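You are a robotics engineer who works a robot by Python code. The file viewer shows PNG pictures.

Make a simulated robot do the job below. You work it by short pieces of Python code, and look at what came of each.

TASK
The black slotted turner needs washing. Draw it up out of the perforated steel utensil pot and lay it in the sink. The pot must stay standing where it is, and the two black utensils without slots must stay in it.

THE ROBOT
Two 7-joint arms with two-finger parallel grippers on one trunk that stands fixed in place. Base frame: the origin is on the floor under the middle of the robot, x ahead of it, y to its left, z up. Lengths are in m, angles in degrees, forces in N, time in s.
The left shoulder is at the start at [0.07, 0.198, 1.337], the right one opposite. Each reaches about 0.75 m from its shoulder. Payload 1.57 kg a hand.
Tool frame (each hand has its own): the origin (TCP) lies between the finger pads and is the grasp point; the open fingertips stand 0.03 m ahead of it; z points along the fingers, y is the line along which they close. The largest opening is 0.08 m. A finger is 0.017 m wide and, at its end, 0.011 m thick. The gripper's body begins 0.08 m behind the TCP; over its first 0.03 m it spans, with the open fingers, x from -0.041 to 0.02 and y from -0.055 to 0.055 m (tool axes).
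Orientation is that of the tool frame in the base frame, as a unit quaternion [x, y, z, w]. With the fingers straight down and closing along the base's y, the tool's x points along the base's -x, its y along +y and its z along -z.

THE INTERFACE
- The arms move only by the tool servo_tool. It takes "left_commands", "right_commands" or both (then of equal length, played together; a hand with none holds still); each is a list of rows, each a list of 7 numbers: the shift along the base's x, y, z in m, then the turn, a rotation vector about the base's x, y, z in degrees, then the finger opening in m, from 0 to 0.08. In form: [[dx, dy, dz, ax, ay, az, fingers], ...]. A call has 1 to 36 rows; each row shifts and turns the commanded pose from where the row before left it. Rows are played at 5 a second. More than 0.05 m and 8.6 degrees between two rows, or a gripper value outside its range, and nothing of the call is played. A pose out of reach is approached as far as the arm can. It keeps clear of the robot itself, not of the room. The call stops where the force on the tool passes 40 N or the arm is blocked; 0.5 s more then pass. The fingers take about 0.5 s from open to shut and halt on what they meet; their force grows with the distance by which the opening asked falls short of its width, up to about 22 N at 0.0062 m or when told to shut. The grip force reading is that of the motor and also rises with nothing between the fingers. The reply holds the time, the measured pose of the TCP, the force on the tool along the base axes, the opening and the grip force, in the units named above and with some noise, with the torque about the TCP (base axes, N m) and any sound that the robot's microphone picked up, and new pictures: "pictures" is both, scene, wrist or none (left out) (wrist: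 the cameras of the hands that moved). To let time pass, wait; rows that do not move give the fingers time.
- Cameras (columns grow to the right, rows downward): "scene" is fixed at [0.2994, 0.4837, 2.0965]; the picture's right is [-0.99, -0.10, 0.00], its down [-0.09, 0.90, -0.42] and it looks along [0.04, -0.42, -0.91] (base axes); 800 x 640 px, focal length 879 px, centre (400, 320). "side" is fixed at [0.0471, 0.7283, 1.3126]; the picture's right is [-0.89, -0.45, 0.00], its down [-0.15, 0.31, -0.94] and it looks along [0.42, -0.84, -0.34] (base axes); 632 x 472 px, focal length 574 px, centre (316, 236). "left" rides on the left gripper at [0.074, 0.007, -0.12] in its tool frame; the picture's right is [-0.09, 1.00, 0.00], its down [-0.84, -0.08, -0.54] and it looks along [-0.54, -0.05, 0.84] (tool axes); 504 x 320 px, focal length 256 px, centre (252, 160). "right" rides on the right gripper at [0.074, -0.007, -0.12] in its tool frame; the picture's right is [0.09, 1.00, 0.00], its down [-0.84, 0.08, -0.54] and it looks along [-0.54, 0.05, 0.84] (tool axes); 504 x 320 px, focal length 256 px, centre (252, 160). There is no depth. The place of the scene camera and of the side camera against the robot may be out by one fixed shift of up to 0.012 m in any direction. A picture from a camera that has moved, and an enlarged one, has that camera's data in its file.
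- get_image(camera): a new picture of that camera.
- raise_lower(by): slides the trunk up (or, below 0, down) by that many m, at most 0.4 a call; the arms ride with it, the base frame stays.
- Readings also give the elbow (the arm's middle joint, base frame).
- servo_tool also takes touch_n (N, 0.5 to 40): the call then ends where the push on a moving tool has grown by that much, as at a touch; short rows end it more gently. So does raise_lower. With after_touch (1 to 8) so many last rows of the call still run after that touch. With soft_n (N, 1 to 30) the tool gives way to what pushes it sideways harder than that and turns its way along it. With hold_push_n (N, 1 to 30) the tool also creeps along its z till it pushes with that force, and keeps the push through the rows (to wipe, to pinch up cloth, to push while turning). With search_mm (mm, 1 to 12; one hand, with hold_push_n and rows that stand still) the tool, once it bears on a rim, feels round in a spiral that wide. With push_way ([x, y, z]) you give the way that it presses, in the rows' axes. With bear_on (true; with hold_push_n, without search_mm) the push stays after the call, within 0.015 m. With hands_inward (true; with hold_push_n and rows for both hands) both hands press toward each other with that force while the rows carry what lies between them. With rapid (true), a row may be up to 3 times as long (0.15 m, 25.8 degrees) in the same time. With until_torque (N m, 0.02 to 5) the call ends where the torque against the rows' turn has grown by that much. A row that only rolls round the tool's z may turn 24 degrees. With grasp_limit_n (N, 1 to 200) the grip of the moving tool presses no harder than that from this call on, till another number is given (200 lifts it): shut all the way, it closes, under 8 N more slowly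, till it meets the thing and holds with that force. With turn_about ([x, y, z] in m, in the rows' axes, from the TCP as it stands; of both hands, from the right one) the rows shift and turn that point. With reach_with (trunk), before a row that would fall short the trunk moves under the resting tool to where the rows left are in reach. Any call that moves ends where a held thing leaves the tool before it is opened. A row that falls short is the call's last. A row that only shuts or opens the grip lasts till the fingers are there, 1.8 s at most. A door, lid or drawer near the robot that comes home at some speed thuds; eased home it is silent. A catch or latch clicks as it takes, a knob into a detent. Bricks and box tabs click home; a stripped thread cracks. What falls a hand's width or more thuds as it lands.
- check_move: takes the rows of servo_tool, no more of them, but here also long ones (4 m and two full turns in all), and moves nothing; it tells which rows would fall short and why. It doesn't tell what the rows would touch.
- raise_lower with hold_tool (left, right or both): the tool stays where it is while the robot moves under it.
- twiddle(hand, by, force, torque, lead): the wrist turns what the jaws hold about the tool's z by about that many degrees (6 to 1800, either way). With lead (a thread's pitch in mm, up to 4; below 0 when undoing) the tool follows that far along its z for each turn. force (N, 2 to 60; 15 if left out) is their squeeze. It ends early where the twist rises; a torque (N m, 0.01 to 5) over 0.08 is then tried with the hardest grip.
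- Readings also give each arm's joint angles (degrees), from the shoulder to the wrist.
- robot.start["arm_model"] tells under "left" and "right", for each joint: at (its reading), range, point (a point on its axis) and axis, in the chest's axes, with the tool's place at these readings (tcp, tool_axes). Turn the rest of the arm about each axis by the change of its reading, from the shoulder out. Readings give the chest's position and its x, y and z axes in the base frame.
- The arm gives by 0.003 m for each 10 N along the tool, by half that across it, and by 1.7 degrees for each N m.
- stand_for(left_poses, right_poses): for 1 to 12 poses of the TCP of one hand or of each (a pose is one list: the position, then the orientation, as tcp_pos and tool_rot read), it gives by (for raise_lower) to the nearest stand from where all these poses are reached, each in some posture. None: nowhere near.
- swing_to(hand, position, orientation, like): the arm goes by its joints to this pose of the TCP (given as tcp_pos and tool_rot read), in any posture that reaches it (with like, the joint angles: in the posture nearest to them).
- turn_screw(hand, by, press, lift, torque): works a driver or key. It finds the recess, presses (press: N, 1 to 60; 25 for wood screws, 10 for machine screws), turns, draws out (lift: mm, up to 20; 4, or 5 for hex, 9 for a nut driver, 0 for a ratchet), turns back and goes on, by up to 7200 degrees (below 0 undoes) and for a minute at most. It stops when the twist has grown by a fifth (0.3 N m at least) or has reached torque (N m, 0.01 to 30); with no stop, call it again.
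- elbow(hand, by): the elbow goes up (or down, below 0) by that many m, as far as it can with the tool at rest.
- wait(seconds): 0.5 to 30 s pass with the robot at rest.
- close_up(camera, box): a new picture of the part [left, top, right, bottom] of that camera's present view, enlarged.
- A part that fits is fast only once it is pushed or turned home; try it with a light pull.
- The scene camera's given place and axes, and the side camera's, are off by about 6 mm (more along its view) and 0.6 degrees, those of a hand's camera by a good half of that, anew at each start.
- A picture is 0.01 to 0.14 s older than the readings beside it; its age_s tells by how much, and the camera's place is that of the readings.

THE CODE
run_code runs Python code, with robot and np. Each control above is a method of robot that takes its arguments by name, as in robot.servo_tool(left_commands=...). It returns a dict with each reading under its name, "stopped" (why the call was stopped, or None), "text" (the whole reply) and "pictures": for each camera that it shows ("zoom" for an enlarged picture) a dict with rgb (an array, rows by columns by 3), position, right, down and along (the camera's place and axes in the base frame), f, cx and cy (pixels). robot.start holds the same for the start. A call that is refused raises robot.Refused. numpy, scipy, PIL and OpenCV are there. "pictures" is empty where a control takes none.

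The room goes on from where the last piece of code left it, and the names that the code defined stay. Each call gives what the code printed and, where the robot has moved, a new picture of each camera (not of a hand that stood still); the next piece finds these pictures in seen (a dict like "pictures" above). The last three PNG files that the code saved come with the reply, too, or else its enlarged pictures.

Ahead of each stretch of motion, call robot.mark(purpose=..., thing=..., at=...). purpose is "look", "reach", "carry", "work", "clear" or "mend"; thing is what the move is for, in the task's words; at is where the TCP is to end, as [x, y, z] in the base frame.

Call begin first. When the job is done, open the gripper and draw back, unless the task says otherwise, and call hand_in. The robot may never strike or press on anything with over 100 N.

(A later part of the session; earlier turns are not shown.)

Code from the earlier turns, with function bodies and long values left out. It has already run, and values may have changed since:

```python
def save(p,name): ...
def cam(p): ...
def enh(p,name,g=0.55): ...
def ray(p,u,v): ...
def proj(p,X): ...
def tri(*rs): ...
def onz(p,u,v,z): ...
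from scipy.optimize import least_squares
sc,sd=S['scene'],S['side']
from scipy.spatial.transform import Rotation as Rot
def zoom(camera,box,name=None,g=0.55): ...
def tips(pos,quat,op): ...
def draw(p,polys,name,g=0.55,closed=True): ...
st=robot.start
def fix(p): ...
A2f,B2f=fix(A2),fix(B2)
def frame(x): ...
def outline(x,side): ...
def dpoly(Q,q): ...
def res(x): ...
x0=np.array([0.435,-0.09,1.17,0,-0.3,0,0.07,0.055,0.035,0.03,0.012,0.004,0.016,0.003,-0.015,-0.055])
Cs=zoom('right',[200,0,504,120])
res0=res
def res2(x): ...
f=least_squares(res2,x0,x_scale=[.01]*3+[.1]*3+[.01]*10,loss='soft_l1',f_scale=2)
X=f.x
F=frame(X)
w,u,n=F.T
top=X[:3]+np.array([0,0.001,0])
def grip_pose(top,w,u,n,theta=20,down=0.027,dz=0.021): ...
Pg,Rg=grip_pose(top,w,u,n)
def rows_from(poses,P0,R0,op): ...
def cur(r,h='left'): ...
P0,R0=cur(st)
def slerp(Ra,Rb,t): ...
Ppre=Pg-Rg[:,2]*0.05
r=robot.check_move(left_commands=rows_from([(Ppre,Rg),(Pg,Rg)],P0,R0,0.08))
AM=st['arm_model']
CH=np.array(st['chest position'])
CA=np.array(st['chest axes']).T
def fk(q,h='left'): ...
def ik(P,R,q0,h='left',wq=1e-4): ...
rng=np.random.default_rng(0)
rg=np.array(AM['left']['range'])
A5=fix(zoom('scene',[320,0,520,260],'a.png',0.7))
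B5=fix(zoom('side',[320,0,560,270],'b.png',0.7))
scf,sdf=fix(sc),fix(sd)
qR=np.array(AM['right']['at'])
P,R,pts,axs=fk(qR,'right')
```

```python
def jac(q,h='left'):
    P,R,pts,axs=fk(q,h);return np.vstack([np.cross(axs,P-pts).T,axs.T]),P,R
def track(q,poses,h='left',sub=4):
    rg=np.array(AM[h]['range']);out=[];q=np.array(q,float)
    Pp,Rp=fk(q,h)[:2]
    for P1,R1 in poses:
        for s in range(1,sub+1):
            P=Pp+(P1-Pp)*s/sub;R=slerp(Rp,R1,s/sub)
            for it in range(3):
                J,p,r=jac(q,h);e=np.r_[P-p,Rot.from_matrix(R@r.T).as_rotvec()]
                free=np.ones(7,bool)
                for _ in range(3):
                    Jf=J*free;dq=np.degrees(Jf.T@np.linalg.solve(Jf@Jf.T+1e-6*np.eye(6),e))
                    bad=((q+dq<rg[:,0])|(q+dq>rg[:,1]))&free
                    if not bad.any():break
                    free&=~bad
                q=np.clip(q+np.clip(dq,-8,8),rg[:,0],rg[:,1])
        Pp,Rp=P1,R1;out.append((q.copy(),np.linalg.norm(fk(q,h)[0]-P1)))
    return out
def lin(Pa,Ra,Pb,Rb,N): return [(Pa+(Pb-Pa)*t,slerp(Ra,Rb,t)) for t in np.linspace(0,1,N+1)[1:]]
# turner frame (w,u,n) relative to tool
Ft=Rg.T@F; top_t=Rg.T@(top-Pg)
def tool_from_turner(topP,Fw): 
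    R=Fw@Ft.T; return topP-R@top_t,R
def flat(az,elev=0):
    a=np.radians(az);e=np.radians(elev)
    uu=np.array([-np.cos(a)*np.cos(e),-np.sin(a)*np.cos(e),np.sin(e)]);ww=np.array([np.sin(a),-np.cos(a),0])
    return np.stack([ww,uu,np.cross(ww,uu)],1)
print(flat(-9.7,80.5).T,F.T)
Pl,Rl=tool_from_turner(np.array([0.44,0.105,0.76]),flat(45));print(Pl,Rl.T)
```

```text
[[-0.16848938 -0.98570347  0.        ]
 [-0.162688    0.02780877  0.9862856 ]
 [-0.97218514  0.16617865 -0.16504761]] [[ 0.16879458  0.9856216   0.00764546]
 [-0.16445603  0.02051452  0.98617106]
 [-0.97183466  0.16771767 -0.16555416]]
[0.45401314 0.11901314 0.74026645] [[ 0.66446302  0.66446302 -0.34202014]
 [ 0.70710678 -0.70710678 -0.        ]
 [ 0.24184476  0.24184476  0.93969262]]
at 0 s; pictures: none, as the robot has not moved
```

```python
def flat(az,elev=0):
    a=np.radians(az);e=np.radians(elev)
    uu=np.array([-np.cos(a)*np.cos(e),-np.sin(a)*np.cos(e),np.sin(e)]);ww=np.array([np.sin(a),-np.cos(a),0])
    return np.stack([ww,uu,np.cross(uu,ww)],1)
print(flat(170.3,99.5).T)
Pl,Rl=tool_from_turner(np.array([0.44,0.105,0.76]),flat(45));print(Pl,Rl.T)
Lt=0.271
from scipy.interpolate import PchipInterpolator
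def turner_path(keys,Ns):
    keys=np.array(keys,float);t=np.r_[0,np.cumsum(Ns)];I=PchipInterpolator(t,keys)
    out=[];info=[]
    for k in I(np.arange(1,t[-1]+1)):
        Fw=flat(k[3],k[4]);out.append(tool_from_turner(k[:3],Fw));info.append(k[:3]-Fw[:,1]*Lt)
    return out,info
keys=[[*top,170.3,99.5],[0.43,-0.09,1.22,170.3,99.5],[0.42,-0.05,1.37,160,99],[0.45,0.12,1.37,110,85],[0.44,0.12,1.1,60,55],[0.44,0.11,0.88,45,20],[0.44,0.105,0.76,45,0]]
path,info=turner_path(keys,[3,5,7,8,7,5])
sols=[]
for k in range(80):
    q,e=ik(Pg,Rg,rng.uniform(rg[:,0],rg[:,1]))
    if e<1e-3 and q[1]>0 and q[0]>10 and not any(np.abs(q-s).max()<12 for s in sols): sols.append(q)
for q in sols:
    o=track(q,path,sub=2);Q=np.array([a for a,b in o])
    print(q.round(0),fk(q)[2][3].round(2),'maxerr',round(max(b for a,b in o),3));print('    min',Q.min(0).round(0),'max',Q.max(0).round(0),'end',Q[-1].round(0),fk(Q[-1])[2][3].round(2))
```

```text
[[ 0.16848938  0.98570347  0.        ]
 [-0.162688    0.02780877  0.9862856 ]
 [-0.97218514  0.16617865 -0.16504761]]
[0.45401314 0.11901314 0.77973355] [[ 0.66446302  0.66446302  0.34202014]
 [ 0.70710678 -0.70710678  0.        ]
 [ 0.24184476  0.24184476 -0.93969262]]
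[ 65.  12. -93. 120. 164.  99. -94.] [0.3  0.22 1.23] maxerr 0.605
    min [   3.  -23. -138.  122.  164.   33. -166.] max [ 64.  64. -39. 143. 164. 113. -97.] end [  34.   38. -138.  135.  164.   99. -166.] [0.17 0.34 1.15]
[  70.   10. -118.  113.  -18. -100.  111.] [0.3  0.22 1.24] maxerr 0.091
    min [  16.  -11. -117.   56.  -27. -115.  -90.] max [ 83.  34.  15. 143. 103. -64. 109.] end [ 29.  11. -76.  56.  15. -64. -72.] [0.2  0.22 1.12]
[  20.   11.  -65.  125.  138.   77. -126.] [0.17 0.22 1.11] maxerr 0.604
    min [  -1.  -22. -142.  119.  139.   31. -170.] max [  40.   67.  -39.  143.  161.  111. -127.] end [  40.   50. -142.  119.  161.   81. -170.] [0.17 0.38 1.19]
[ 10.   6. -71. 106. -61. -68.  70.] [0.12 0.2  1.09] maxerr 0.09
    min [  10.  -12.  -76.   56.  -60. -115.  -90.] max [ 45.  34.  15. 142. 102. -64.  68.] end [ 29.  11. -76.  56.  15. -64. -72.] [0.2  0.22 1.12]
[  89.    2. -131.  117.    0. -102.  129.] [0.32 0.18 1.32] maxerr 0.08
    min [  18.  -12. -129.   56.  -28. -115.  -90.] max [105.  34.  15. 144. 103. -64. 128.] end [ 29.  11. -76.  56.  15. -64. -72.] [0.2  0.22 1.12]
[  43.   15.  -79.  123.  150.   90. -110.] [0.24 0.24 1.16] maxerr 0.604
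    min [  -0.  -23. -144.  103.  151.   32. -170.] max [  48.   66.  -39.  143.  162.  110. -112.] end [  47.   46. -144.  103.  162.   63. -170.] [0.19 0.37 1.19]
[ 38.  13. -94. 108. -42. -87.  87.] [0.22 0.23 1.14] maxerr 0.08
    min [  18.   -6.  -93.   56.  -41. -115.  -90.] max [ 49.  34.  15. 144. 103. -64.  85.] end [ 29.  11. -76.  56.  15. -64. -72.] [0.2  0.22 1.12]
[ 23.  10. -81. 107. -53. -77.  77.] [0.17 0.21 1.11] maxerr 0.082
    min [  18.   -6.  -81.   56.  -52. -114.  -90.] max [ 45.  34.  15. 143. 103. -64.  75.] end [ 29.  11. -76.  56.  15. -64. -72.] [0.2  0.22 1.12]
at 0 s; pictures: none, as the robot has not moved
```

```python
q0=np.array(AM['left']['at'])
def campos(P,R): return P+R@np.array([0.074,0.007,-0.12])
def showswing(qt):
    for t in np.linspace(0,1,11):
        q=q0+(qt-q0)*t;P,R,pts,axs=fk(q)
        a=P0;b=fk(qt)[0];s=np.clip((P-a)@(b-a)/((b-a)@(b-a)),0,1)
        print(round(t,1),'tcp',P.round(3),'z',R[:,2].round(2),'cam',campos(P,R).round(2),'elb',pts[3].round(2),'wr',pts[5].round(2),'dev',np.linalg.norm(P-a-s*(b-a)).round(3))
for seed in ([38,13,-94,108,-42,-87,87],[70,10,-118,113,-18,-100,111]):
  for off in ([0,0,0],[0.0,0.06,0.0]):
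    qt,e=ik(Pg-Rg[:,2]*0.05+off,Rg,np.array(seed,float));print(qt.round(0),e);showswing(qt)
```

```text
[ 35.  13. -98. 116. -47. -94.  84.] 1.1529026923699574e-08
0.0 tcp [0.466 0.261 1.211] z [ 0.  0. -1.] cam [0.39 0.27 1.33] elb [0.19 0.37 1.47] wr [0.47 0.26 1.42] dev 0.005
0.1 tcp [0.456 0.384 1.19 ] z [ 0.04  0.16 -0.99] cam [0.38 0.35 1.3 ] elb [0.16 0.41 1.44] wr [0.45 0.35 1.4 ] dev 0.125
0.2 tcp [0.421 0.471 1.15 ] z [ 0.01  0.29 -0.96] cam [0.35 0.41 1.26] elb [0.13 0.43 1.41] wr [0.42 0.41 1.35] dev 0.223
0.3 tcp [0.385 0.513 1.094] z [-0.04  0.38 -0.93] cam [0.32 0.44 1.2 ] elb [0.1  0.45 1.36] wr [0.39 0.43 1.29] dev 0.289
0.4 tcp [0.365 0.51  1.033] z [-0.05  0.44 -0.9 ] cam [0.3  0.43 1.13] elb [0.09 0.45 1.3 ] wr [0.38 0.42 1.22] dev 0.322
0.5 tcp [0.368 0.465 0.979] z [ 0.    0.48 -0.88] cam [0.3  0.38 1.07] elb [0.09 0.43 1.25] wr [0.37 0.36 1.16] dev 0.324
0.6 tcp [0.391 0.385 0.947] z [ 0.14  0.5  -0.86] cam [0.3  0.31 1.03] elb [0.11 0.41 1.2 ] wr [0.36 0.28 1.13] dev 0.301
0.7 tcp [0.422 0.276 0.947] z [ 0.37  0.45 -0.81] cam [0.31 0.22 1.01] elb [0.13 0.37 1.16] wr [0.34 0.18 1.12] dev 0.264
0.8 tcp [0.443 0.15  0.986] z [ 0.63  0.32 -0.7 ] cam [0.31 0.12 1.02] elb [0.16 0.33 1.14] wr [0.31 0.08 1.13] dev 0.203
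0.9 tcp [0.433 0.023 1.061] z [ 0.86  0.1  -0.5 ] cam [0.29 0.02 1.06] elb [0.18 0.28 1.13] wr [0.25 0.   1.16] dev 0.114
1.0 tcp [ 0.377 -0.084  1.156] z [ 0.97 -0.16 -0.18] cam [ 0.25 -0.05  1.11] elb [0.21 0.23 1.13] wr [ 0.17 -0.05  1.19] dev 0.0
[ 35.  28. -98. 127. -49. -91.  86.] 3.0570520264368627e-08
0.0 tcp [0.466 0.261 1.211] z [ 0.  0. -1.] cam [0.39 0.27 1.33] elb [0.19 0.37 1.47] wr [0.47 0.26 1.42] dev 0.005
0.1 tcp [0.456 0.377 1.192] z [ 0.04  0.19 -0.98] cam [0.38 0.35 1.3 ] elb [0.16 0.4  1.45] wr [0.45 0.34 1.4 ] dev 0.119
0.2 tcp [0.427 0.46  1.159] z [ 0.03  0.33 -0.94] cam [0.35 0.4  1.26] elb [0.13 0.43 1.42] wr [0.42 0.39 1.36] dev 0.21
0.3 tcp [0.396 0.504 1.114] z [ 0.    0.44 -0.9 ] cam [0.33 0.43 1.21] elb [0.11 0.44 1.38] wr [0.4  0.41 1.3 ] dev 0.271
0.4 tcp [0.379 0.506 1.063] z [ 0.01  0.51 -0.86] cam [0.31 0.42 1.15] elb [0.1  0.45 1.33] wr [0.38 0.4  1.24] dev 0.3
0.5 tcp [0.381 0.471 1.018] z [ 0.09  0.55 -0.83] cam [0.3  0.39 1.1 ] elb [0.09 0.44 1.28] wr [0.36 0.36 1.19] dev 0.298
0.6 tcp [0.399 0.402 0.989] z [ 0.24  0.54 -0.8 ] cam [0.3  0.33 1.06] elb [0.1  0.43 1.24] wr [0.35 0.29 1.16] dev 0.27
0.7 tcp [0.424 0.304 0.987] z [ 0.46  0.48 -0.75] cam [0.3  0.25 1.04] elb [0.12 0.4  1.2 ] wr [0.33 0.2  1.14] dev 0.23
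0.8 tcp [0.439 0.19  1.017] z [ 0.69  0.33 -0.64] cam [0.3  0.16 1.04] elb [0.14 0.37 1.17] wr [0.29 0.12 1.15] dev 0.176
0.9 tcp [0.426 0.074 1.077] z [ 0.89  0.1  -0.45] cam [0.29 0.08 1.07] elb [0.17 0.33 1.15] wr [0.24 0.05 1.17] dev 0.098
1.0 tcp [ 0.377 -0.024  1.156] z [ 0.97 -0.16 -0.18] cam [0.25 0.01 1.11] elb [0.2  0.29 1.14] wr [0.17 0.01 1.19] dev 0.0
[  68.    8. -120.  120.  -20. -109.  109.] 1.1842745943689219e-08
0.0 tcp [0.466 0.261 1.211] z [ 0.  0. -1.] cam [0.39 0.27 1.33] elb [0.19 0.37 1.47] wr [0.47 0.26 1.42] dev 0.005
0.1 tcp [0.444 0.385 1.194] z [ 0.01  0.14 -0.99] cam [0.37 0.35 1.31] elb [0.15 0.41 1.45] wr [0.44 0.36 1.4 ] dev 0.128
0.2 tcp [0.401 0.462 1.151] z [-0.04  0.22 -0.97] cam [0.34 0.4  1.26] elb [0.12 0.44 1.41] wr [0.41 0.42 1.36] dev 0.221
0.3 tcp [0.366 0.487 1.09 ] z [-0.11  0.26 -0.96] cam [0.32 0.42 1.2 ] elb [0.1  0.45 1.35] wr [0.39 0.43 1.29] dev 0.275
0.4 tcp [0.354 0.463 1.029] z [-0.15  0.29 -0.95] cam [0.31 0.39 1.14] elb [0.1  0.44 1.3 ] wr [0.38 0.4  1.23] dev 0.294
0.5 tcp [0.369 0.402 0.984] z [-0.1   0.34 -0.94] cam [0.32 0.32 1.09] elb [0.12 0.43 1.25] wr [0.39 0.33 1.18] dev 0.284
0.6 tcp [0.401 0.314 0.968] z [ 0.05  0.39 -0.92] cam [0.33 0.24 1.06] elb [0.15 0.4  1.21] wr [0.39 0.23 1.16] dev 0.256
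0.7 tcp [0.435 0.21  0.986] z [ 0.3   0.4  -0.87] cam [0.33 0.15 1.06] elb [0.19 0.36 1.19] wr [0.37 0.13 1.17] dev 0.212
0.8 tcp [0.45  0.1   1.034] z [ 0.6   0.32 -0.74] cam [0.32 0.06 1.07] elb [0.23 0.31 1.18] wr [0.32 0.03 1.19] dev 0.151
0.9 tcp [ 0.432 -0.003  1.097] z [ 0.86  0.12 -0.5 ] cam [ 0.29 -0.01  1.09] elb [0.27 0.26 1.2 ] wr [ 0.25 -0.03  1.2 ] dev 0.078
1.0 tcp [ 0.377 -0.084  1.156] z [ 0.97 -0.16 -0.18] cam [ 0.25 -0.05  1.11] elb [0.3  0.21 1.23] wr [ 0.17 -0.05  1.19] dev 0.0
[  70.   22. -126.  131.  -27. -108.  111.] 2.8379120631538386e-08
0.0 tcp [0.466 0.261 1.211] z [ 0.  0. -1.] cam [0.39 0.27 1.33] elb [0.19 0.37 1.47] wr [0.47 0.26 1.42] dev 0.005
0.1 tcp [0.444 0.383 1.196] z [ 0.01  0.17 -0.99] cam [0.37 0.35 1.31] elb [0.15 0.41 1.45] wr [0.44 0.35 1.4 ] dev 0.126
0.2 tcp [0.403 0.461 1.16 ] z [-0.04  0.28 -0.96] cam [0.34 0.4  1.27] elb [0.12 0.43 1.42] wr [0.41 0.4  1.36] dev 0.217
0.3 tcp [0.369 0.49  1.108] z [-0.09  0.34 -0.93] cam [0.32 0.41 1.21] elb [0.1  0.45 1.37] wr [0.39 0.42 1.3 ] dev 0.27
0.4 tcp [0.358 0.474 1.054] z [-0.1   0.39 -0.91] cam [0.31 0.39 1.15] elb [0.1  0.45 1.32] wr [0.38 0.39 1.25] dev 0.287
0.5 tcp [0.371 0.422 1.013] z [-0.03  0.44 -0.9 ] cam [0.31 0.34 1.11] elb [0.11 0.44 1.27] wr [0.38 0.33 1.2 ] dev 0.272
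0.6 tcp [0.401 0.343 0.998] z [ 0.14  0.47 -0.87] cam [0.32 0.26 1.08] elb [0.14 0.42 1.23] wr [0.37 0.24 1.18] dev 0.236
0.7 tcp [0.431 0.246 1.013] z [ 0.39  0.45 -0.8 ] cam [0.32 0.18 1.07] elb [0.18 0.39 1.21] wr [0.35 0.15 1.18] dev 0.191
0.8 tcp [0.444 0.143 1.054] z [ 0.66  0.34 -0.67] cam [0.31 0.1  1.08] elb [0.22 0.35 1.21] wr [0.3  0.07 1.19] dev 0.132
0.9 tcp [0.426 0.048 1.107] z [ 0.89  0.12 -0.45] cam [0.29 0.04 1.1 ] elb [0.26 0.31 1.22] wr [0.24 0.02 1.2 ] dev 0.067
1.0 tcp [ 0.377 -0.024  1.156] z [ 0.97 -0.16 -0.18] cam [0.25 0.01 1.11] elb [0.29 0.27 1.24] wr [0.17 0.01 1.19] dev 0.0
at 0 s; pictures: none, as the robot has not moved
```

```python
print('chest front',tri(ray(scf,590,381),ray(sdf,516,146)), tri(ray(scf,633,316),ray(sdf,527,30)))
def swingcost(qt,verbose=False):
    a=fk(q0)[0];b=fk(qt)[0];dev=0;sink=0;L=0;prev=a
    for t in np.linspace(0,1,13)[1:]:
        P=fk(q0+(qt-q0)*t)[0];s=np.clip((P-a)@(b-a)/((b-a)@(b-a)),0,1)
        dev=max(dev,np.linalg.norm(P-a-s*(b-a)));sink=max(sink,min(a[2],b[2])-P[2]);L+=np.linalg.norm(P-prev);prev=P
    return dev,sink,L
out=[]
for P in ([0.42,0.0,1.2],[0.45,0.1,1.2],[0.45,0.1,1.28],[0.48,0.2,1.25]):
  for fr in (0.4,0.7,1.0):
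    R=slerp(R0,Rg,fr)
    for seed in ([40,20,-95,110,-40,-90,87],[80,20,-120,110,-10,-100,110],[110,15,-140,115,18,-98,140],[130,20,-140,115,60,-80,140]):
        q,e=ik(np.array(P),R,np.array(seed,float))
        if e<1e-3:
            d,s,L=swingcost(q);out.append((d,s,L,P,fr,q))
out.sort(key=lambda a:a[0]+2*max(0,a[1]-0.03))
for d,s,L,P,fr,q in out[:22]: print(round(d,3),round(s,3),round(L,2),P,fr,q.round(0),fk(q)[2][3].round(2))
```

```text
chest front (array([0.1277, 0.1181, 1.1931]), [0.0022, 0.0022]) (array([0.1211, 0.0952, 1.3081]), [0.0105, 0.0105])
0.123 0.029 0.59 [0.42, 0.0, 1.2] 0.4 [ 132.   26. -119.  135.   77.  -63.  108.] [0.26 0.28 1.48]
0.132 0 0.47 [0.45, 0.1, 1.28] 0.4 [ 142.   49. -118.  135.   91.  -69.   80.] [0.19 0.37 1.47]
0.135 0.004 0.46 [0.45, 0.1, 1.28] 0.4 [ 124.   53. -101.  135.   85.  -79.   80.] [0.22 0.38 1.43]
0.139 0.017 0.47 [0.45, 0.1, 1.28] 0.4 [ 91.  50. -69. 135.  74. -98.  77.] [0.25 0.37 1.35]
0.14 0.036 0.51 [0.45, 0.1, 1.2] 0.4 [ 140.   45. -135.  140.   73.  -57.   92.] [0.21 0.36 1.47]
0.16 0.011 0.41 [0.48, 0.2, 1.25] 0.4 [ 99.  71. -85. 134.  75. -80.  60.] [0.18 0.43 1.36]
0.166 0.021 0.45 [0.48, 0.2, 1.25] 0.4 [ 145.   66. -133.  134.   83.  -65.   63.] [0.15 0.42 1.43]
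0.147 0.04 0.5 [0.45, 0.1, 1.28] 0.4 [  67.   37.  -47.  134.   61. -115.   71.] [0.27 0.33 1.27]
0.168 0.017 0.44 [0.48, 0.2, 1.25] 0.4 [ 129.   70. -115.  134.   80.  -72.   62.] [0.16 0.42 1.4 ]
0.158 0.038 0.42 [0.48, 0.2, 1.25] 0.4 [  43.   39.  -22.  131.   49. -115.   44.] [0.23 0.35 1.21]
0.148 0.043 0.49 [0.45, 0.1, 1.2] 0.4 [ 122.   53. -118.  140.   68.  -69.   88.] [0.22 0.38 1.42]
0.135 0.052 0.57 [0.42, 0.0, 1.2] 0.4 [ 113.   31. -105.  135.   70.  -79.  104.] [0.28 0.31 1.42]
0.154 0.055 0.5 [0.45, 0.1, 1.2] 0.4 [ 89.  55. -86. 139.  60. -86.  82.] [0.24 0.39 1.34]
0.218 0 0.51 [0.48, 0.2, 1.25] 1.0 [ 54.  92. -82. 142. -25. -42. 105.] [0.09 0.45 1.33]
0.151 0.072 0.42 [0.48, 0.2, 1.25] 0.7 [ 16.  23. -11. 144.  16. -97.  24.] [0.16 0.29 1.12]
0.151 0.072 0.42 [0.48, 0.2, 1.25] 0.7 [ 16.  23. -11. 144.  16. -97.  24.] [0.16 0.29 1.12]
0.254 0 0.59 [0.48, 0.2, 1.25] 1.0 [  86.   92. -113.  142.  -25.  -42.  103.] [0.08 0.45 1.33]
0.279 0.001 0.65 [0.48, 0.2, 1.25] 1.0 [ 109.   93. -137.  142.  -24.  -42.  102.] [0.08 0.45 1.32]
0.288 0.006 0.68 [0.48, 0.2, 1.25] 1.0 [ 118.   93. -146.  142.  -24.  -42.  101.] [0.08 0.45 1.32]
0.163 0.096 0.63 [0.42, 0.0, 1.2] 0.4 [  78.   29.  -79.  134.   54. -103.   93.] [0.3 0.3 1.3]
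0.177 0.096 0.67 [0.42, 0.0, 1.2] 0.7 [ 104.   32. -117.  144.   28.  -89.  116.] [0.29 0.31 1.38]
0.177 0.096 0.67 [0.42, 0.0, 1.2] 0.7 [ 104.   32. -117.  144.   28.  -89.  116.] [0.29 0.31 1.38]
at 0 s; pictures: none, as the robot has not moved
```

```python
def wall_ext(q):
    P,R,pts,axs=fk(q,'right');a=axs[3]
    return pts[3][1]-(0.045*abs(a[1])+0.043*np.sqrt(1-a[1]**2))
print('now',wall_ext(qR))
def family(P,R,h,seed,step=6,n=45):
    rg=np.array(AM[h]['range']);q,e=ik(P,R,np.array(seed,float),h)
    if e>1e-3: return []
    res=[q]
    for sg in (1,-1):
        qq=q.copy();prev=None;L=[]
        for k in range(n):
            J,_,_=jac(qq,h);v=np.linalg.svd(J)[2][-1]
            if prev is None: v=v*sg*np.sign(v[2])
            elif v@prev<0: v=-v
            prev=v;qq=qq+step*v
            for it in range(3):
                J,p,r=jac(qq,h);qq=qq+np.degrees(np.linalg.pinv(J)@np.r_[P-p,Rot.from_matrix(R@r.T).as_rotvec()])
            if (qq<rg[:,0]).any() or (qq>rg[:,1]).any(): break
            L.append(qq.copy())
        res=res+L if sg==1 else L[::-1]+res
    return res
for th in (22,32):
  Pg_,Rg_=grip_pose(top,w,u,n,theta=th)
  for name,off in (('grasp',0*u),('mid',u*0.1),('top',u*0.195)):
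    print(th,name)
    for seed in ([10,10,40,135,40,-60,-40],):
        fam=family(Pg_+off,Rg_,'right',seed)
        for q in fam[::4]: print('   ',q.round(0),fk(q,'right')[2][3].round(3),round(wall_ext(q),3))
```

```text
now -0.3418755205496607
22 grasp
    [  99.   25. -146.  138.   -0. -112.  142.] [ 0.303 -0.291  1.35 ] -0.353
    [  87.   33. -136.  135.  -11. -112.  129.] [ 0.288 -0.319  1.304] -0.381
    [  73.   39. -125.  133.  -21. -110.  118.] [ 0.266 -0.337  1.262] -0.395
    [  59.   42. -112.  132.  -30. -106.  108.] [ 0.239 -0.345  1.223] -0.399
    [  44.   42.  -98.  130.  -38. -101.   99.] [ 0.208 -0.346  1.189] -0.394
    [ 29.  41. -85. 129. -45. -95.  91.] [ 0.174 -0.34   1.157] -0.386
    [ 15.  36. -71. 128. -52. -88.  83.] [ 0.134 -0.324  1.129] -0.377
    [  1.  29. -59. 127. -59. -78.  75.] [ 0.089 -0.297  1.107] -0.356
    [-11.  19. -49. 126. -66. -67.  68.] [ 0.042 -0.258  1.095] -0.319
    [-21.   6. -41. 125. -72. -55.  62.] [-0.002 -0.207  1.097] -0.269
    [-31.  -8. -36. 125. -79. -41.  56.] [-0.037 -0.149  1.115] -0.211
    [-40. -22. -32. 125. -86. -27.  52.] [-0.058 -0.092  1.149] -0.153
22 mid
    [  48.   37.  -88.  144.  -30. -113.   83.] [ 0.232 -0.327  1.195] -0.372
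    [  34.   33.  -77.  142.  -39. -108.   72.] [ 0.201 -0.31   1.154] -0.361
    [  20.   25.  -67.  140.  -48. -100.   62.] [ 0.163 -0.283  1.119] -0.339
    [  7.  16. -59. 139. -56. -90.  52.] [ 0.116 -0.245  1.095] -0.304
    [ -5.   5. -53. 138. -63. -79.  43.] [ 0.065 -0.198  1.086] -0.259
    [-17.  -7. -50. 138. -70. -66.  36.] [ 0.016 -0.146  1.097] -0.208
    [-29. -19. -50. 137. -75. -52.  29.] [-0.026 -0.096  1.129] -0.157
22 top
    [  32.    3.  -60.  143.  -47. -114.   37.] [ 0.215 -0.189  1.132] -0.249
    [  21.   -7.  -57.  141.  -57. -104.   27.] [ 0.17  -0.144  1.113] -0.205
    [  8. -18. -56. 140. -66. -92.  18.] [ 0.118 -0.099  1.111] -0.159
32 grasp
    [ 109.   27. -145.  144.   13. -101.  142.] [ 0.294 -0.299  1.392] -0.361
    [  96.   35. -135.  142.    4. -105.  130.] [ 0.286 -0.327  1.34 ] -0.388
    [  82.   41. -124.  140.   -5. -106.  119.] [ 0.27  -0.343  1.292] -0.401
    [  66.   43. -111.  138.  -13. -106.  109.] [ 0.249 -0.35   1.248] -0.404
    [  51.   43.  -98.  137.  -21. -104.   99.] [ 0.224 -0.349  1.209] -0.397
    [  36.   41.  -85.  135.  -29. -101.   89.] [ 0.194 -0.341  1.172] -0.386
    [ 22.  36. -72. 134. -36. -96.  79.] [ 0.159 -0.323  1.138] -0.375
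    [  8.  28. -61. 132. -44. -89.  68.] [ 0.117 -0.294  1.11 ] -0.352
    [ -4.  17. -52. 131. -51. -80.  58.] [ 0.072 -0.252  1.092] -0.313
    [-14.   5. -45. 130. -58. -70.  48.] [ 0.027 -0.2    1.09 ] -0.262
    [-24.  -9. -41. 129. -63. -58.  39.] [-0.011 -0.141  1.106] -0.203
32 mid
    [  32.   24.  -67.  143.  -30. -114.   62.] [ 0.204 -0.276  1.14 ] -0.332
    [  20.   14.  -60.  141.  -40. -108.   50.] [ 0.168 -0.237  1.109] -0.296
    [  9.   3. -55. 140. -50. -99.  38.] [ 0.125 -0.19   1.092] -0.251
    [ -2.  -9. -51. 139. -58. -88.  28.] [ 0.077 -0.139  1.093] -0.201
    [-14. -21. -51. 138. -66. -75.  20.] [ 0.031 -0.089  1.115] -0.15
32 top
    [  25.  -20.  -51.  137.  -56. -113.   16.] [ 0.182 -0.092  1.139] -0.154
at 0 s; pictures: none, as the robot has not moved
```

```python
TH=25
Pg,Rg=grip_pose(top,w,u,n,theta=TH);Ft=Rg.T@F;top_t=Rg.T@(top-Pg)
rimx=top-u*(top[2]-1.08)/u[2];print('rim crossing',rimx)
def liftpose(h,e,dx=0.0):
    Fw=flat(170.3,e);c=rimx+np.array([dx,0,0]);tp=c+Fw[:,1]*((top[2]+h-1.08)/Fw[2,1])
    return tool_from_turner(tp,Fw)
def wc(q,h='left'):
    P,R,pts,axs=fk(q,h);d=(pts[5]-pts[4])@axs[4];return pts[4]+axs[4]*d
for name,(P,R) in (('pre',(Pg-Rg[:,2]*0.03,Rg)),('grasp',(Pg,Rg)),('mid',liftpose(0.1,97,0.003)),('top',liftpose(0.2,94.5,0.003))):
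    print(name,P.round(3))
    fam=family(P,R,'left',[70,10,-118,113,-18,-100,111])
    for q in fam[::4]: print('   ',q.round(0),fk(q)[2][3].round(3),wc(q).round(3),fk(q)[2][5].round(3))
```

```text
rim crossing [ 0.45599894 -0.09691856  1.08      ]
pre [ 0.397 -0.087  1.157]
    [ 129.  -22. -137.  131.   36.  -88.  163.] [0.257 0.089 1.465] [0.202 0.001 1.197] [ 0.197 -0.054  1.213]
    [ 116.  -12. -136.  129.   27.  -96.  152.] [0.295 0.128 1.424] [ 0.199 -0.002  1.187] [ 0.197 -0.054  1.213]
    [ 102.   -4. -132.  127.   16. -102.  139.] [0.316 0.162 1.372] [ 0.195 -0.009  1.177] [ 0.197 -0.054  1.213]
    [  89.    3. -127.  125.    4. -106.  126.] [0.32  0.191 1.317] [ 0.191 -0.018  1.169] [ 0.197 -0.054  1.213]
    [  76.    8. -120.  122.   -8. -106.  114.] [0.31  0.211 1.263] [ 0.188 -0.028  1.162] [ 0.197 -0.054  1.213]
    [  62.   12. -111.  119.  -19. -103.  101.] [0.286 0.223 1.211] [ 0.185 -0.04   1.159] [ 0.197 -0.054  1.213]
    [  48.   13. -101.  117.  -30.  -99.   90.] [0.252 0.227 1.166] [ 0.182 -0.051  1.157] [ 0.197 -0.054  1.213]
    [ 34.  12. -91. 115. -41. -92.  79.] [0.208 0.222 1.129] [ 0.181 -0.061  1.158] [ 0.197 -0.054  1.213]
    [ 19.   9. -81. 114. -50. -83.  70.] [0.157 0.209 1.102] [ 0.18  -0.071  1.161] [ 0.197 -0.054  1.213]
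    [  5.   3. -72. 113. -59. -73.  61.] [0.101 0.187 1.088] [ 0.18  -0.078  1.164] [ 0.197 -0.054  1.213]
    [ -9.  -4. -64. 112. -68. -61.  54.] [0.044 0.156 1.091] [ 0.18  -0.084  1.168] [ 0.197 -0.054  1.213]
    [-22. -13. -57. 111. -76. -48.  49.] [-0.007  0.12   1.111] [ 0.18  -0.089  1.171] [ 0.197 -0.054  1.213]
    [-36. -22. -53. 111. -86. -35.  45.] [-0.046  0.083  1.147] [ 0.18  -0.092  1.173] [ 0.197 -0.054  1.213]
grasp [ 0.425 -0.092  1.149]
    [ 126.  -21. -141.  125.   33.  -84.  161.] [0.266 0.093 1.455] [ 0.23  -0.004  1.188] [ 0.226 -0.058  1.205]
    [ 113.  -11. -138.  123.   24.  -92.  149.] [0.3   0.134 1.415] [ 0.227 -0.008  1.177] [ 0.226 -0.058  1.205]
    [ 100.   -2. -133.  121.   13.  -97.  137.] [0.318 0.17  1.364] [ 0.223 -0.015  1.167] [ 0.226 -0.058  1.205]
    [  87.    5. -126.  119.    2. -100.  124.] [0.32  0.198 1.309] [ 0.219 -0.024  1.159] [ 0.226 -0.058  1.205]
    [  74.   10. -117.  116.   -9.  -99.  111.] [0.307 0.217 1.255] [ 0.216 -0.035  1.153] [ 0.226 -0.059  1.205]
    [  60.   12. -107.  114.  -20.  -97.   99.] [0.282 0.226 1.205] [ 0.213 -0.046  1.15 ] [ 0.226 -0.059  1.205]
    [ 46.  13. -97. 112. -31. -92.  88.] [0.246 0.227 1.161] [ 0.211 -0.057  1.149] [ 0.226 -0.059  1.205]
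    [ 31.  11. -86. 110. -41. -85.  78.] [0.203 0.218 1.125] [ 0.209 -0.068  1.151] [ 0.226 -0.059  1.205]
    [ 17.   6. -76. 109. -50. -77.  68.] [0.152 0.199 1.1  ] [ 0.208 -0.077  1.153] [ 0.226 -0.059  1.205]
    [  4.  -0. -66. 107. -59. -66.  60.] [0.098 0.172 1.089] [ 0.208 -0.084  1.157] [ 0.226 -0.059  1.205]
    [ -9.  -9. -58. 106. -68. -55.  53.] [0.046 0.137 1.095] [ 0.208 -0.091  1.161] [ 0.226 -0.059  1.205]
    [-22. -19. -51. 106. -76. -42.  46.] [0.001 0.097 1.118] [ 0.208 -0.095  1.164] [ 0.226 -0.059  1.205]
mid [ 0.42 -0.09  1.25]
    [ 169.  -21. -131.  135.   50.  -53.  166.] [0.13  0.089 1.556] [ 0.228 -0.001  1.302] [ 0.223 -0.056  1.314]
    [ 155.  -12. -130.  135.   47.  -66.  156.] [0.189 0.125 1.546] [ 0.225 -0.003  1.292] [ 0.223 -0.056  1.314]
    [ 140.   -4. -127.  134.   42.  -78.  146.] [0.243 0.159 1.516] [ 0.221 -0.008  1.284] [ 0.223 -0.057  1.314]
    [ 125.    3. -122.  133.   35.  -89.  136.] [0.284 0.188 1.468] [ 0.217 -0.014  1.276] [ 0.223 -0.057  1.314]
    [ 109.    8. -116.  132.   26.  -97.  124.] [0.311 0.208 1.41 ] [ 0.214 -0.022  1.269] [ 0.223 -0.057  1.314]
    [  94.   11. -109.  130.   15. -103.  112.] [0.32  0.218 1.348] [ 0.21  -0.032  1.264] [ 0.223 -0.057  1.314]
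    [  80.   11. -101.  127.    4. -106.  100.] [0.315 0.22  1.288] [ 0.207 -0.044  1.261] [ 0.223 -0.057  1.314]
    [  65.   10.  -93.  125.   -8. -106.   87.] [0.298 0.213 1.232] [ 0.205 -0.057  1.26 ] [ 0.223 -0.057  1.314]
    [  51.    6.  -85.  122.  -19. -104.   74.] [0.268 0.198 1.183] [ 0.203 -0.069  1.262] [ 0.223 -0.057  1.314]
    [ 38.   1. -78. 120. -30. -99.  62.] [0.228 0.177 1.143] [ 0.203 -0.081  1.266] [ 0.223 -0.057  1.314]
    [ 24.  -5. -71. 118. -41. -92.  50.] [0.179 0.149 1.116] [ 0.203 -0.09   1.272] [ 0.223 -0.057  1.314]
    [ 10. -13. -66. 116. -51. -82.  40.] [0.124 0.116 1.106] [ 0.204 -0.098  1.279] [ 0.223 -0.057  1.314]
    [ -4. -22. -62. 115. -60. -71.  31.] [0.068 0.081 1.115] [ 0.205 -0.103  1.286] [ 0.223 -0.057  1.314]
top [ 0.419 -0.09   1.35 ]
    [ 169.    1. -123.  134.   66.  -54.  135.] [0.132 0.178 1.58 ] [ 0.218 -0.014  1.386] [ 0.225 -0.057  1.424]
    [ 154.    7. -116.  133.   61.  -68.  129.] [0.191 0.206 1.558] [ 0.216 -0.019  1.382] [ 0.225 -0.057  1.424]
    [ 138.   12. -108.  133.   55.  -81.  122.] [0.242 0.224 1.519] [ 0.214 -0.024  1.378] [ 0.225 -0.057  1.424]
    [ 123.   14. -100.  132.   47.  -92.  114.] [0.282 0.23  1.468] [ 0.211 -0.031  1.375] [ 0.225 -0.057  1.424]
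    [ 107.   13.  -92.  130.   38. -102.  105.] [0.309 0.226 1.411] [ 0.209 -0.039  1.372] [ 0.225 -0.057  1.424]
    [  93.   10.  -84.  128.   26. -109.   94.] [0.321 0.212 1.352] [ 0.206 -0.05   1.37 ] [ 0.225 -0.057  1.424]
    [  79.    5.  -78.  126.   14. -114.   82.] [0.318 0.191 1.297] [ 0.204 -0.062  1.371] [ 0.225 -0.057  1.424]
at 0 s; pictures: none, as the robot has not moved
```

```python
qpre,_=ik(Pg-Rg[:,2]*0.03,Rg,np.array([89,3,-127,125,4,-106,126.]))
out=[]
for P in ([0.43,0.03,1.24],[0.43,0.06,1.24],[0.44,0.06,1.27],[0.45,0.1,1.24],[0.43,0.03,1.28]):
  for fr in (0.3,0.45,0.6):
    R=slerp(R0,Rg,fr)
    fam=family(np.array(P),R,'left',[110,30,-110,133,60,-85,105])
    for q in fam[::2]:
        d,s,L=swingcost(q);j4=q[3]
        out.append((d,s,L,P,fr,q,np.abs(q-qpre).max()))
out=[o for o in out if o[0]<0.16 and o[1]<0.03 and o[5][3]<139]
out.sort(key=lambda a:np.linalg.norm(a[5]-qpre))
for d,s,L,P,fr,q,m in out[:14]: print(round(d,3),round(s,3),round(L,2),P,fr,q.round(0),fk(q)[2][3].round(2),round(m))
```

```text
0.13 0.023 0.53 [0.43, 0.03, 1.28] 0.45 [106.  39. -83. 134.  76. -93.  91.] [0.27 0.33 1.4 ] 72
0.129 0.016 0.52 [0.43, 0.03, 1.28] 0.45 [113.  39. -90. 134.  80. -87.  92.] [0.26 0.33 1.42] 76
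0.137 0.028 0.51 [0.44, 0.06, 1.27] 0.45 [ 97.  45. -79. 136.  72. -94.  85.] [0.26 0.35 1.37] 68
0.134 0.023 0.5 [0.44, 0.06, 1.27] 0.45 [105.  46. -86. 136.  75. -90.  87.] [0.26 0.36 1.39] 71
0.127 0.023 0.52 [0.43, 0.03, 1.24] 0.45 [ 130.   37. -112.  137.   79.  -70.   98.] [0.24 0.33 1.47] 75
0.132 0.018 0.5 [0.44, 0.06, 1.27] 0.45 [113.  46. -93. 136.  78. -85.  88.] [0.25 0.36 1.41] 73
0.127 0.009 0.51 [0.43, 0.03, 1.28] 0.45 [121.  39. -96. 134.  83. -82.  93.] [0.25 0.33 1.44] 79
0.131 0.014 0.49 [0.44, 0.06, 1.27] 0.45 [ 121.   46. -100.  136.   80.  -80.   89.] [0.24 0.36 1.43] 76
0.123 0.017 0.54 [0.43, 0.03, 1.24] 0.45 [ 137.   34. -118.  137.   82.  -64.   99.] [0.23 0.32 1.49] 78
0.125 0.003 0.51 [0.43, 0.03, 1.28] 0.45 [ 129.   38. -103.  134.   86.  -77.   93.] [0.24 0.33 1.47] 82
0.131 0.024 0.53 [0.43, 0.03, 1.28] 0.3 [ 100.   34.  -75.  124.   86. -100.   86.] [0.29 0.32 1.38] 82
0.13 0.03 0.49 [0.43, 0.06, 1.24] 0.3 [110.  43. -91. 131.  86. -87.  86.] [0.26 0.35 1.4 ] 82
0.13 0.009 0.49 [0.44, 0.06, 1.27] 0.45 [ 129.   45. -107.  136.   83.  -75.   89.] [0.23 0.35 1.45] 79
0.126 0.026 0.51 [0.43, 0.03, 1.24] 0.3 [ 120.   36. -100.  128.   91.  -79.   89.] [0.26 0.32 1.44] 87
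at 0 s; pictures: none, as the robot has not moved
```

```python
Ps=np.array([0.44,0.06,1.27]);Rs=slerp(R0,Rg,0.45)
qs,e=ik(Ps,Rs,np.array([107,46,-88,136,76,-89,87.]));print(qs.round(1),e)
showswing(qs)
robot.mark(purpose='reach',thing='black slotted turner',at=[float(v) for v in Pg])
r=robot.swing_to(hand='left',position=[float(v) for v in Ps],orientation=[float(v) for v in Rot.from_matrix(Rs).as_quat()],like=[float(v) for v in qs])
print(r['text'])
```

```text
[107.2  45.8 -87.4 136.2  75.6 -88.2  87. ] 1.188445204455043e-08
0.0 tcp [0.466 0.261 1.211] z [ 0.  0. -1.] cam [0.39 0.27 1.33] elb [0.19 0.37 1.47] wr [0.47 0.26 1.42] dev 0.005
0.1 tcp [0.452 0.332 1.23 ] z [ 0.08  0.02 -1.  ] cam [0.37 0.32 1.34] elb [0.15 0.4  1.47] wr [0.44 0.33 1.44] dev 0.077
0.2 tcp [0.432 0.375 1.23 ] z [ 0.13  0.   -0.99] cam [0.35 0.35 1.34] elb [0.11 0.42 1.44] wr [0.41 0.37 1.44] dev 0.122
0.3 tcp [0.419 0.387 1.216] z [ 0.17 -0.06 -0.98] cam [0.33 0.36 1.32] elb [0.09 0.44 1.41] wr [0.38 0.4  1.42] dev 0.137
0.4 tcp [0.42  0.371 1.199] z [ 0.2  -0.13 -0.97] cam [0.33 0.35 1.31] elb [0.09 0.45 1.37] wr [0.38 0.4  1.4 ] dev 0.122
0.5 tcp [0.431 0.33  1.189] z [ 0.23 -0.2  -0.95] cam [0.34 0.32 1.29] elb [0.1  0.45 1.34] wr [0.38 0.37 1.39] dev 0.082
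0.6 tcp [0.447 0.274 1.192] z [ 0.25 -0.25 -0.93] cam [0.35 0.28 1.29] elb [0.13 0.44 1.32] wr [0.39 0.33 1.39] dev 0.031
0.7 tcp [0.458 0.21  1.208] z [ 0.29 -0.26 -0.92] cam [0.35 0.22 1.3 ] elb [0.17 0.43 1.31] wr [0.4  0.26 1.4 ] dev 0.016
0.8 tcp [0.459 0.148 1.23 ] z [ 0.34 -0.23 -0.91] cam [0.35 0.16 1.32] elb [0.2  0.41 1.32] wr [0.39 0.2  1.42] dev 0.013
0.9 tcp [0.451 0.096 1.252] z [ 0.43 -0.16 -0.89] cam [0.33 0.11 1.33] elb [0.24 0.39 1.35] wr [0.36 0.13 1.44] dev 0.008
1.0 tcp [0.44 0.06 1.27] z [ 0.55 -0.06 -0.83] cam [0.31 0.08 1.33] elb [0.25 0.36 1.4 ] wr [0.32 0.07 1.44] dev 0.0
time: 5.0
left_tcp_pos: [0.4396, 0.0594, 1.2694]
left_tool_rot: [0.033, 0.957, -0.026, 0.288]
left_contact_force: [0.2, -0.1, 0.7]
left_torque: [0.01, 0.0, -0.03]
left_opening: 0.0798
left_gripper_force: 0.1
left_joint angles: [103.8, 45.9, -83.6, 136.8, 75.0, -90.6, 86.8]
left_elbow: [0.2571, 0.3584, 1.3841]
right_tcp_pos: [0.5255, -0.1299, 1.1481]
right_tool_rot: [0.0, 1.0, 0.0, -0.002]
right_contact_force: [-0.1, -0.5, -0.3]
right_torque: [0.0, 0.02, 0.01]
right_opening: 0.08
right_gripper_force: 0.1
right_joint angles: [64.2, 24.2, -50.6, 89.1, 63.5, -115.3, 50.6]
right_elbow: [0.2907, -0.2794, 1.2495]
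trunk travel left (down, up): [-0.91, 0.03]
chest position: [0.0037, 0.0004, 1.3367]
chest axes: [[1.0, 0.0, -0.0028], [0.0, 1.0, -0.0002], [0.0028, 0.0002, 1.0]]
at 5 s; pictures: scene, left, side
```

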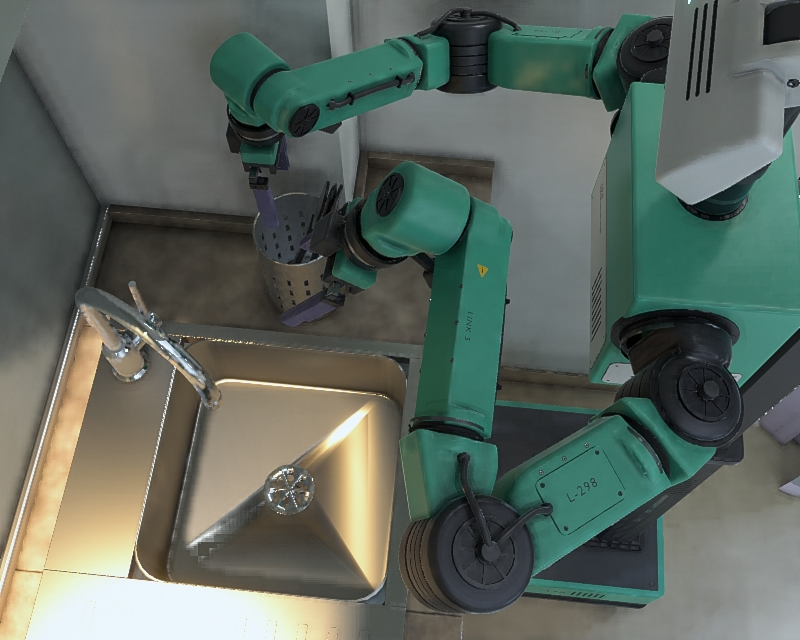

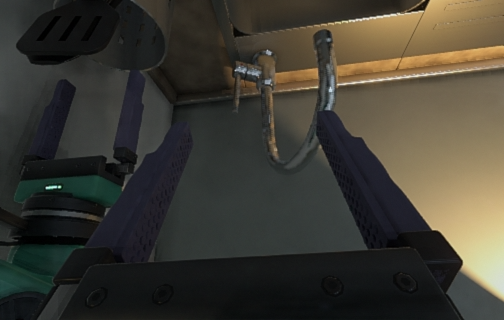

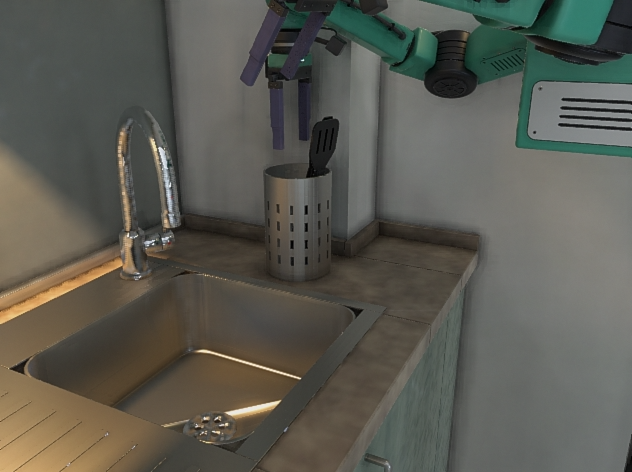

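```python
rS=r
L1=zoom('left',[0,0,150,95]);print(cam(L1));draw(L1,[outline(X,1)],'a.png',0.5);enh(L1,'b.png',0.45)
A6=fix(zoom('scene',[110,320,450,620],'c.png',0.8));print(cam(A6))
```

```text
{'position': array([0.3144, 0.0776, 1.3293]), 'right': array([0.1519, 0.9882, 0.0194]), 'down': array([ 0.3943, -0.0786,  0.9156]), 'along': array([ 0.9063, -0.1315, -0.4016]), 'f': 860.7, 'cx': 846.7, 'cy': 537.6, 'age_s': 0.032}
{'position': array([0.3006, 0.4847, 2.0915]), 'right': array([-0.9947, -0.1032,  0.    ]), 'down': array([-0.0935,  0.901 , -0.4235]), 'along': array([ 0.0437, -0.4213, -0.9059]), 'f': 1875.6, 'cx': 656.0, 'cy': 0.0, 'age_s': 0.029}
at 5 s; pictures: a.png, b.png, c.png
```

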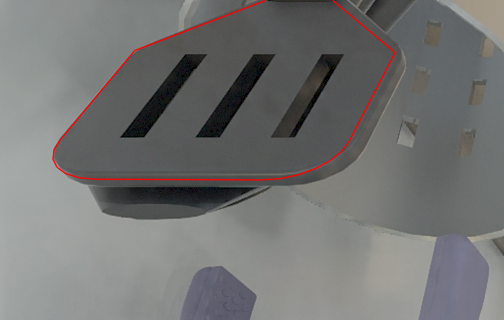

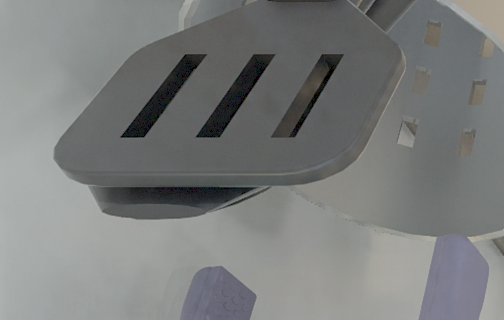

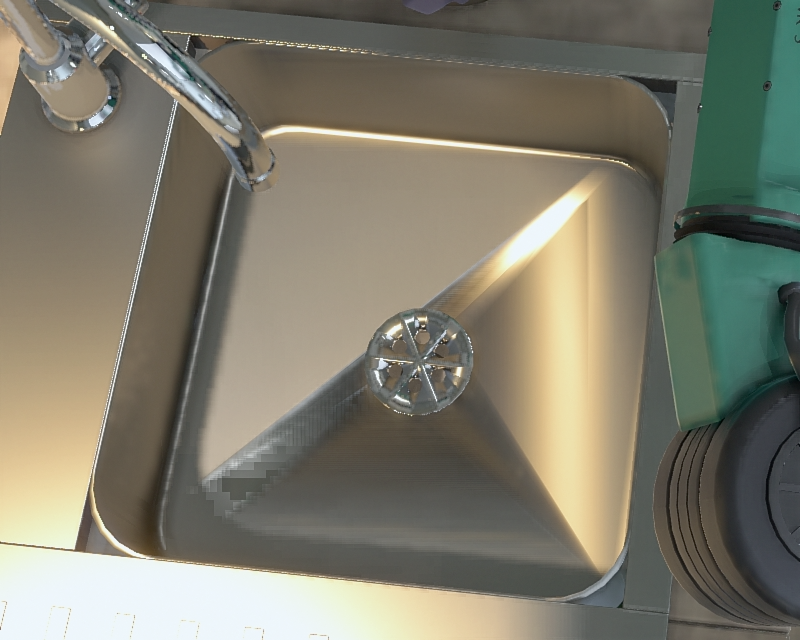

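```python
qL=np.array(rS['left_joint angles']);qR=np.array(rS['right_joint angles'])
PL,RL=cur(rS);PR,RR=cur(rS,'right')
def fingers(P,R,op=0.08):
    return np.array([P+R@np.array([x,s*(op/2+y),z]) for s in(1,-1) for x in(-.0085,.0085) for y in (0,.011) for z in (0.03,0.0,-0.03)])
def blade_pts():
    return np.array([top+w*a+u*b for a in np.linspace(-.045,.035,17) for b in np.linspace(-0.08,0.0,17)]+[top+w*a+u*0.006-n*0.008 for a in np.linspace(-.025,0,6)])
BP=blade_pts()
def clr(P,R): return np.min(np.linalg.norm(fingers(P,R)[:,None]-BP[None],axis=2))
for t in np.linspace(0,1,11):
    q=qL+(qpre-qL)*t;P,R,pts,_=fk(q);print(round(t,1),P.round(3),R[:,2].round(2),R[:,1].round(2),'wr',pts[5].round(3),'clr',round(clr(P,R),3))
qRt=qR+np.array([24,-6,3,-14,0,18,0.])
for t in np.linspace(0,1,6):
    q=qR+(qRt-qR)*t;P,R,pts,_=fk(q,'right');print(P.round(3),R[:,2].round(2),R[:,1].round(2),'elb',pts[3].round(3),'wc',wc(q,'right').round(3),'wr',pts[5].round(3),'cam',campos(P,R).round(3),round(wall_ext(q),3))
```

```text
0.0 [0.437 0.06  1.272] [ 0.55 -0.07 -0.83] [ 0.08  1.   -0.03] wr [0.321 0.074 1.447] clr 0.101
0.1 [0.446 0.051 1.255] [ 0.59 -0.01 -0.81] [0.04 1.   0.01] wr [0.323 0.054 1.425] clr 0.083
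0.2 [0.453 0.041 1.239] [ 0.63  0.03 -0.78] [0.01 1.   0.05] wr [0.321 0.035 1.403] clr 0.067
0.3 [0.457 0.03  1.224] [ 0.67  0.06 -0.74] [-0.01  1.    0.08] wr [0.316 0.016 1.379] clr 0.053
0.4 [0.458 0.017 1.21 ] [ 0.72  0.08 -0.69] [-0.02  1.    0.1 ] wr [ 0.307 -0.001  1.355] clr 0.04
0.5 [0.457 0.002 1.198] [ 0.77  0.09 -0.63] [-0.03  0.99  0.11] wr [ 0.295 -0.016  1.33 ] clr 0.021
0.6 [ 0.452 -0.014  1.187] [ 0.82  0.07 -0.56] [-0.02  0.99  0.11] wr [ 0.28  -0.029  1.306] clr 0.005
0.7 [ 0.444 -0.031  1.177] [ 0.87  0.04 -0.49] [0.01 1.   0.09] wr [ 0.262 -0.04   1.281] clr 0.005
0.8 [ 0.432 -0.049  1.169] [ 0.91 -0.01 -0.42] [0.04 1.   0.07] wr [ 0.242 -0.047  1.258] clr 0.007
0.9 [ 0.417 -0.068  1.162] [ 0.94 -0.08 -0.34] [0.1  0.99 0.04] wr [ 0.22  -0.052  1.235] clr 0.004
1.0 [ 0.397 -0.087  1.157] [ 0.95 -0.16 -0.27] [0.17 0.99 0.01] wr [ 0.197 -0.054  1.213] clr 0.015
[ 0.521 -0.13   1.151] [-0.  0. -1.] [0. 1. 0.] elb [ 0.291 -0.281  1.25 ] wc [ 0.477 -0.094  1.361] wr [ 0.521 -0.13   1.361] cam [ 0.447 -0.123  1.271] -0.342
[ 0.547 -0.12   1.186] [ 0.1   0.06 -0.99] [0.02 1.   0.06] elb [ 0.299 -0.276  1.269] wc [ 0.483 -0.095  1.393] wr [ 0.526 -0.133  1.395] cam [ 0.462 -0.118  1.299] -0.338
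[ 0.57  -0.11   1.225] [ 0.2   0.12 -0.97] [0.03 0.99 0.13] elb [ 0.305 -0.271  1.288] wc [ 0.485 -0.096  1.425] wr [ 0.528 -0.135  1.429] cam [ 0.474 -0.113  1.328] -0.333
[ 0.589 -0.1    1.267] [ 0.3   0.18 -0.94] [0.03 0.98 0.19] elb [ 0.31  -0.267  1.308] wc [ 0.485 -0.097  1.458] wr [ 0.527 -0.137  1.464] cam [ 0.483 -0.108  1.36 ] -0.328
[ 0.605 -0.091  1.312] [ 0.39  0.23 -0.89] [0.02 0.97 0.26] elb [ 0.313 -0.262  1.328] wc [ 0.482 -0.099  1.492] wr [ 0.523 -0.139  1.499] cam [ 0.49  -0.103  1.393] -0.323
[ 0.617 -0.082  1.359] [ 0.48  0.28 -0.83] [-0.    0.95  0.32] elb [ 0.314 -0.257  1.349] wc [ 0.477 -0.1    1.524] wr [ 0.516 -0.141  1.533] cam [ 0.494 -0.098  1.427] -0.319
at 5 s; pictures: none, as the robot has not moved
```

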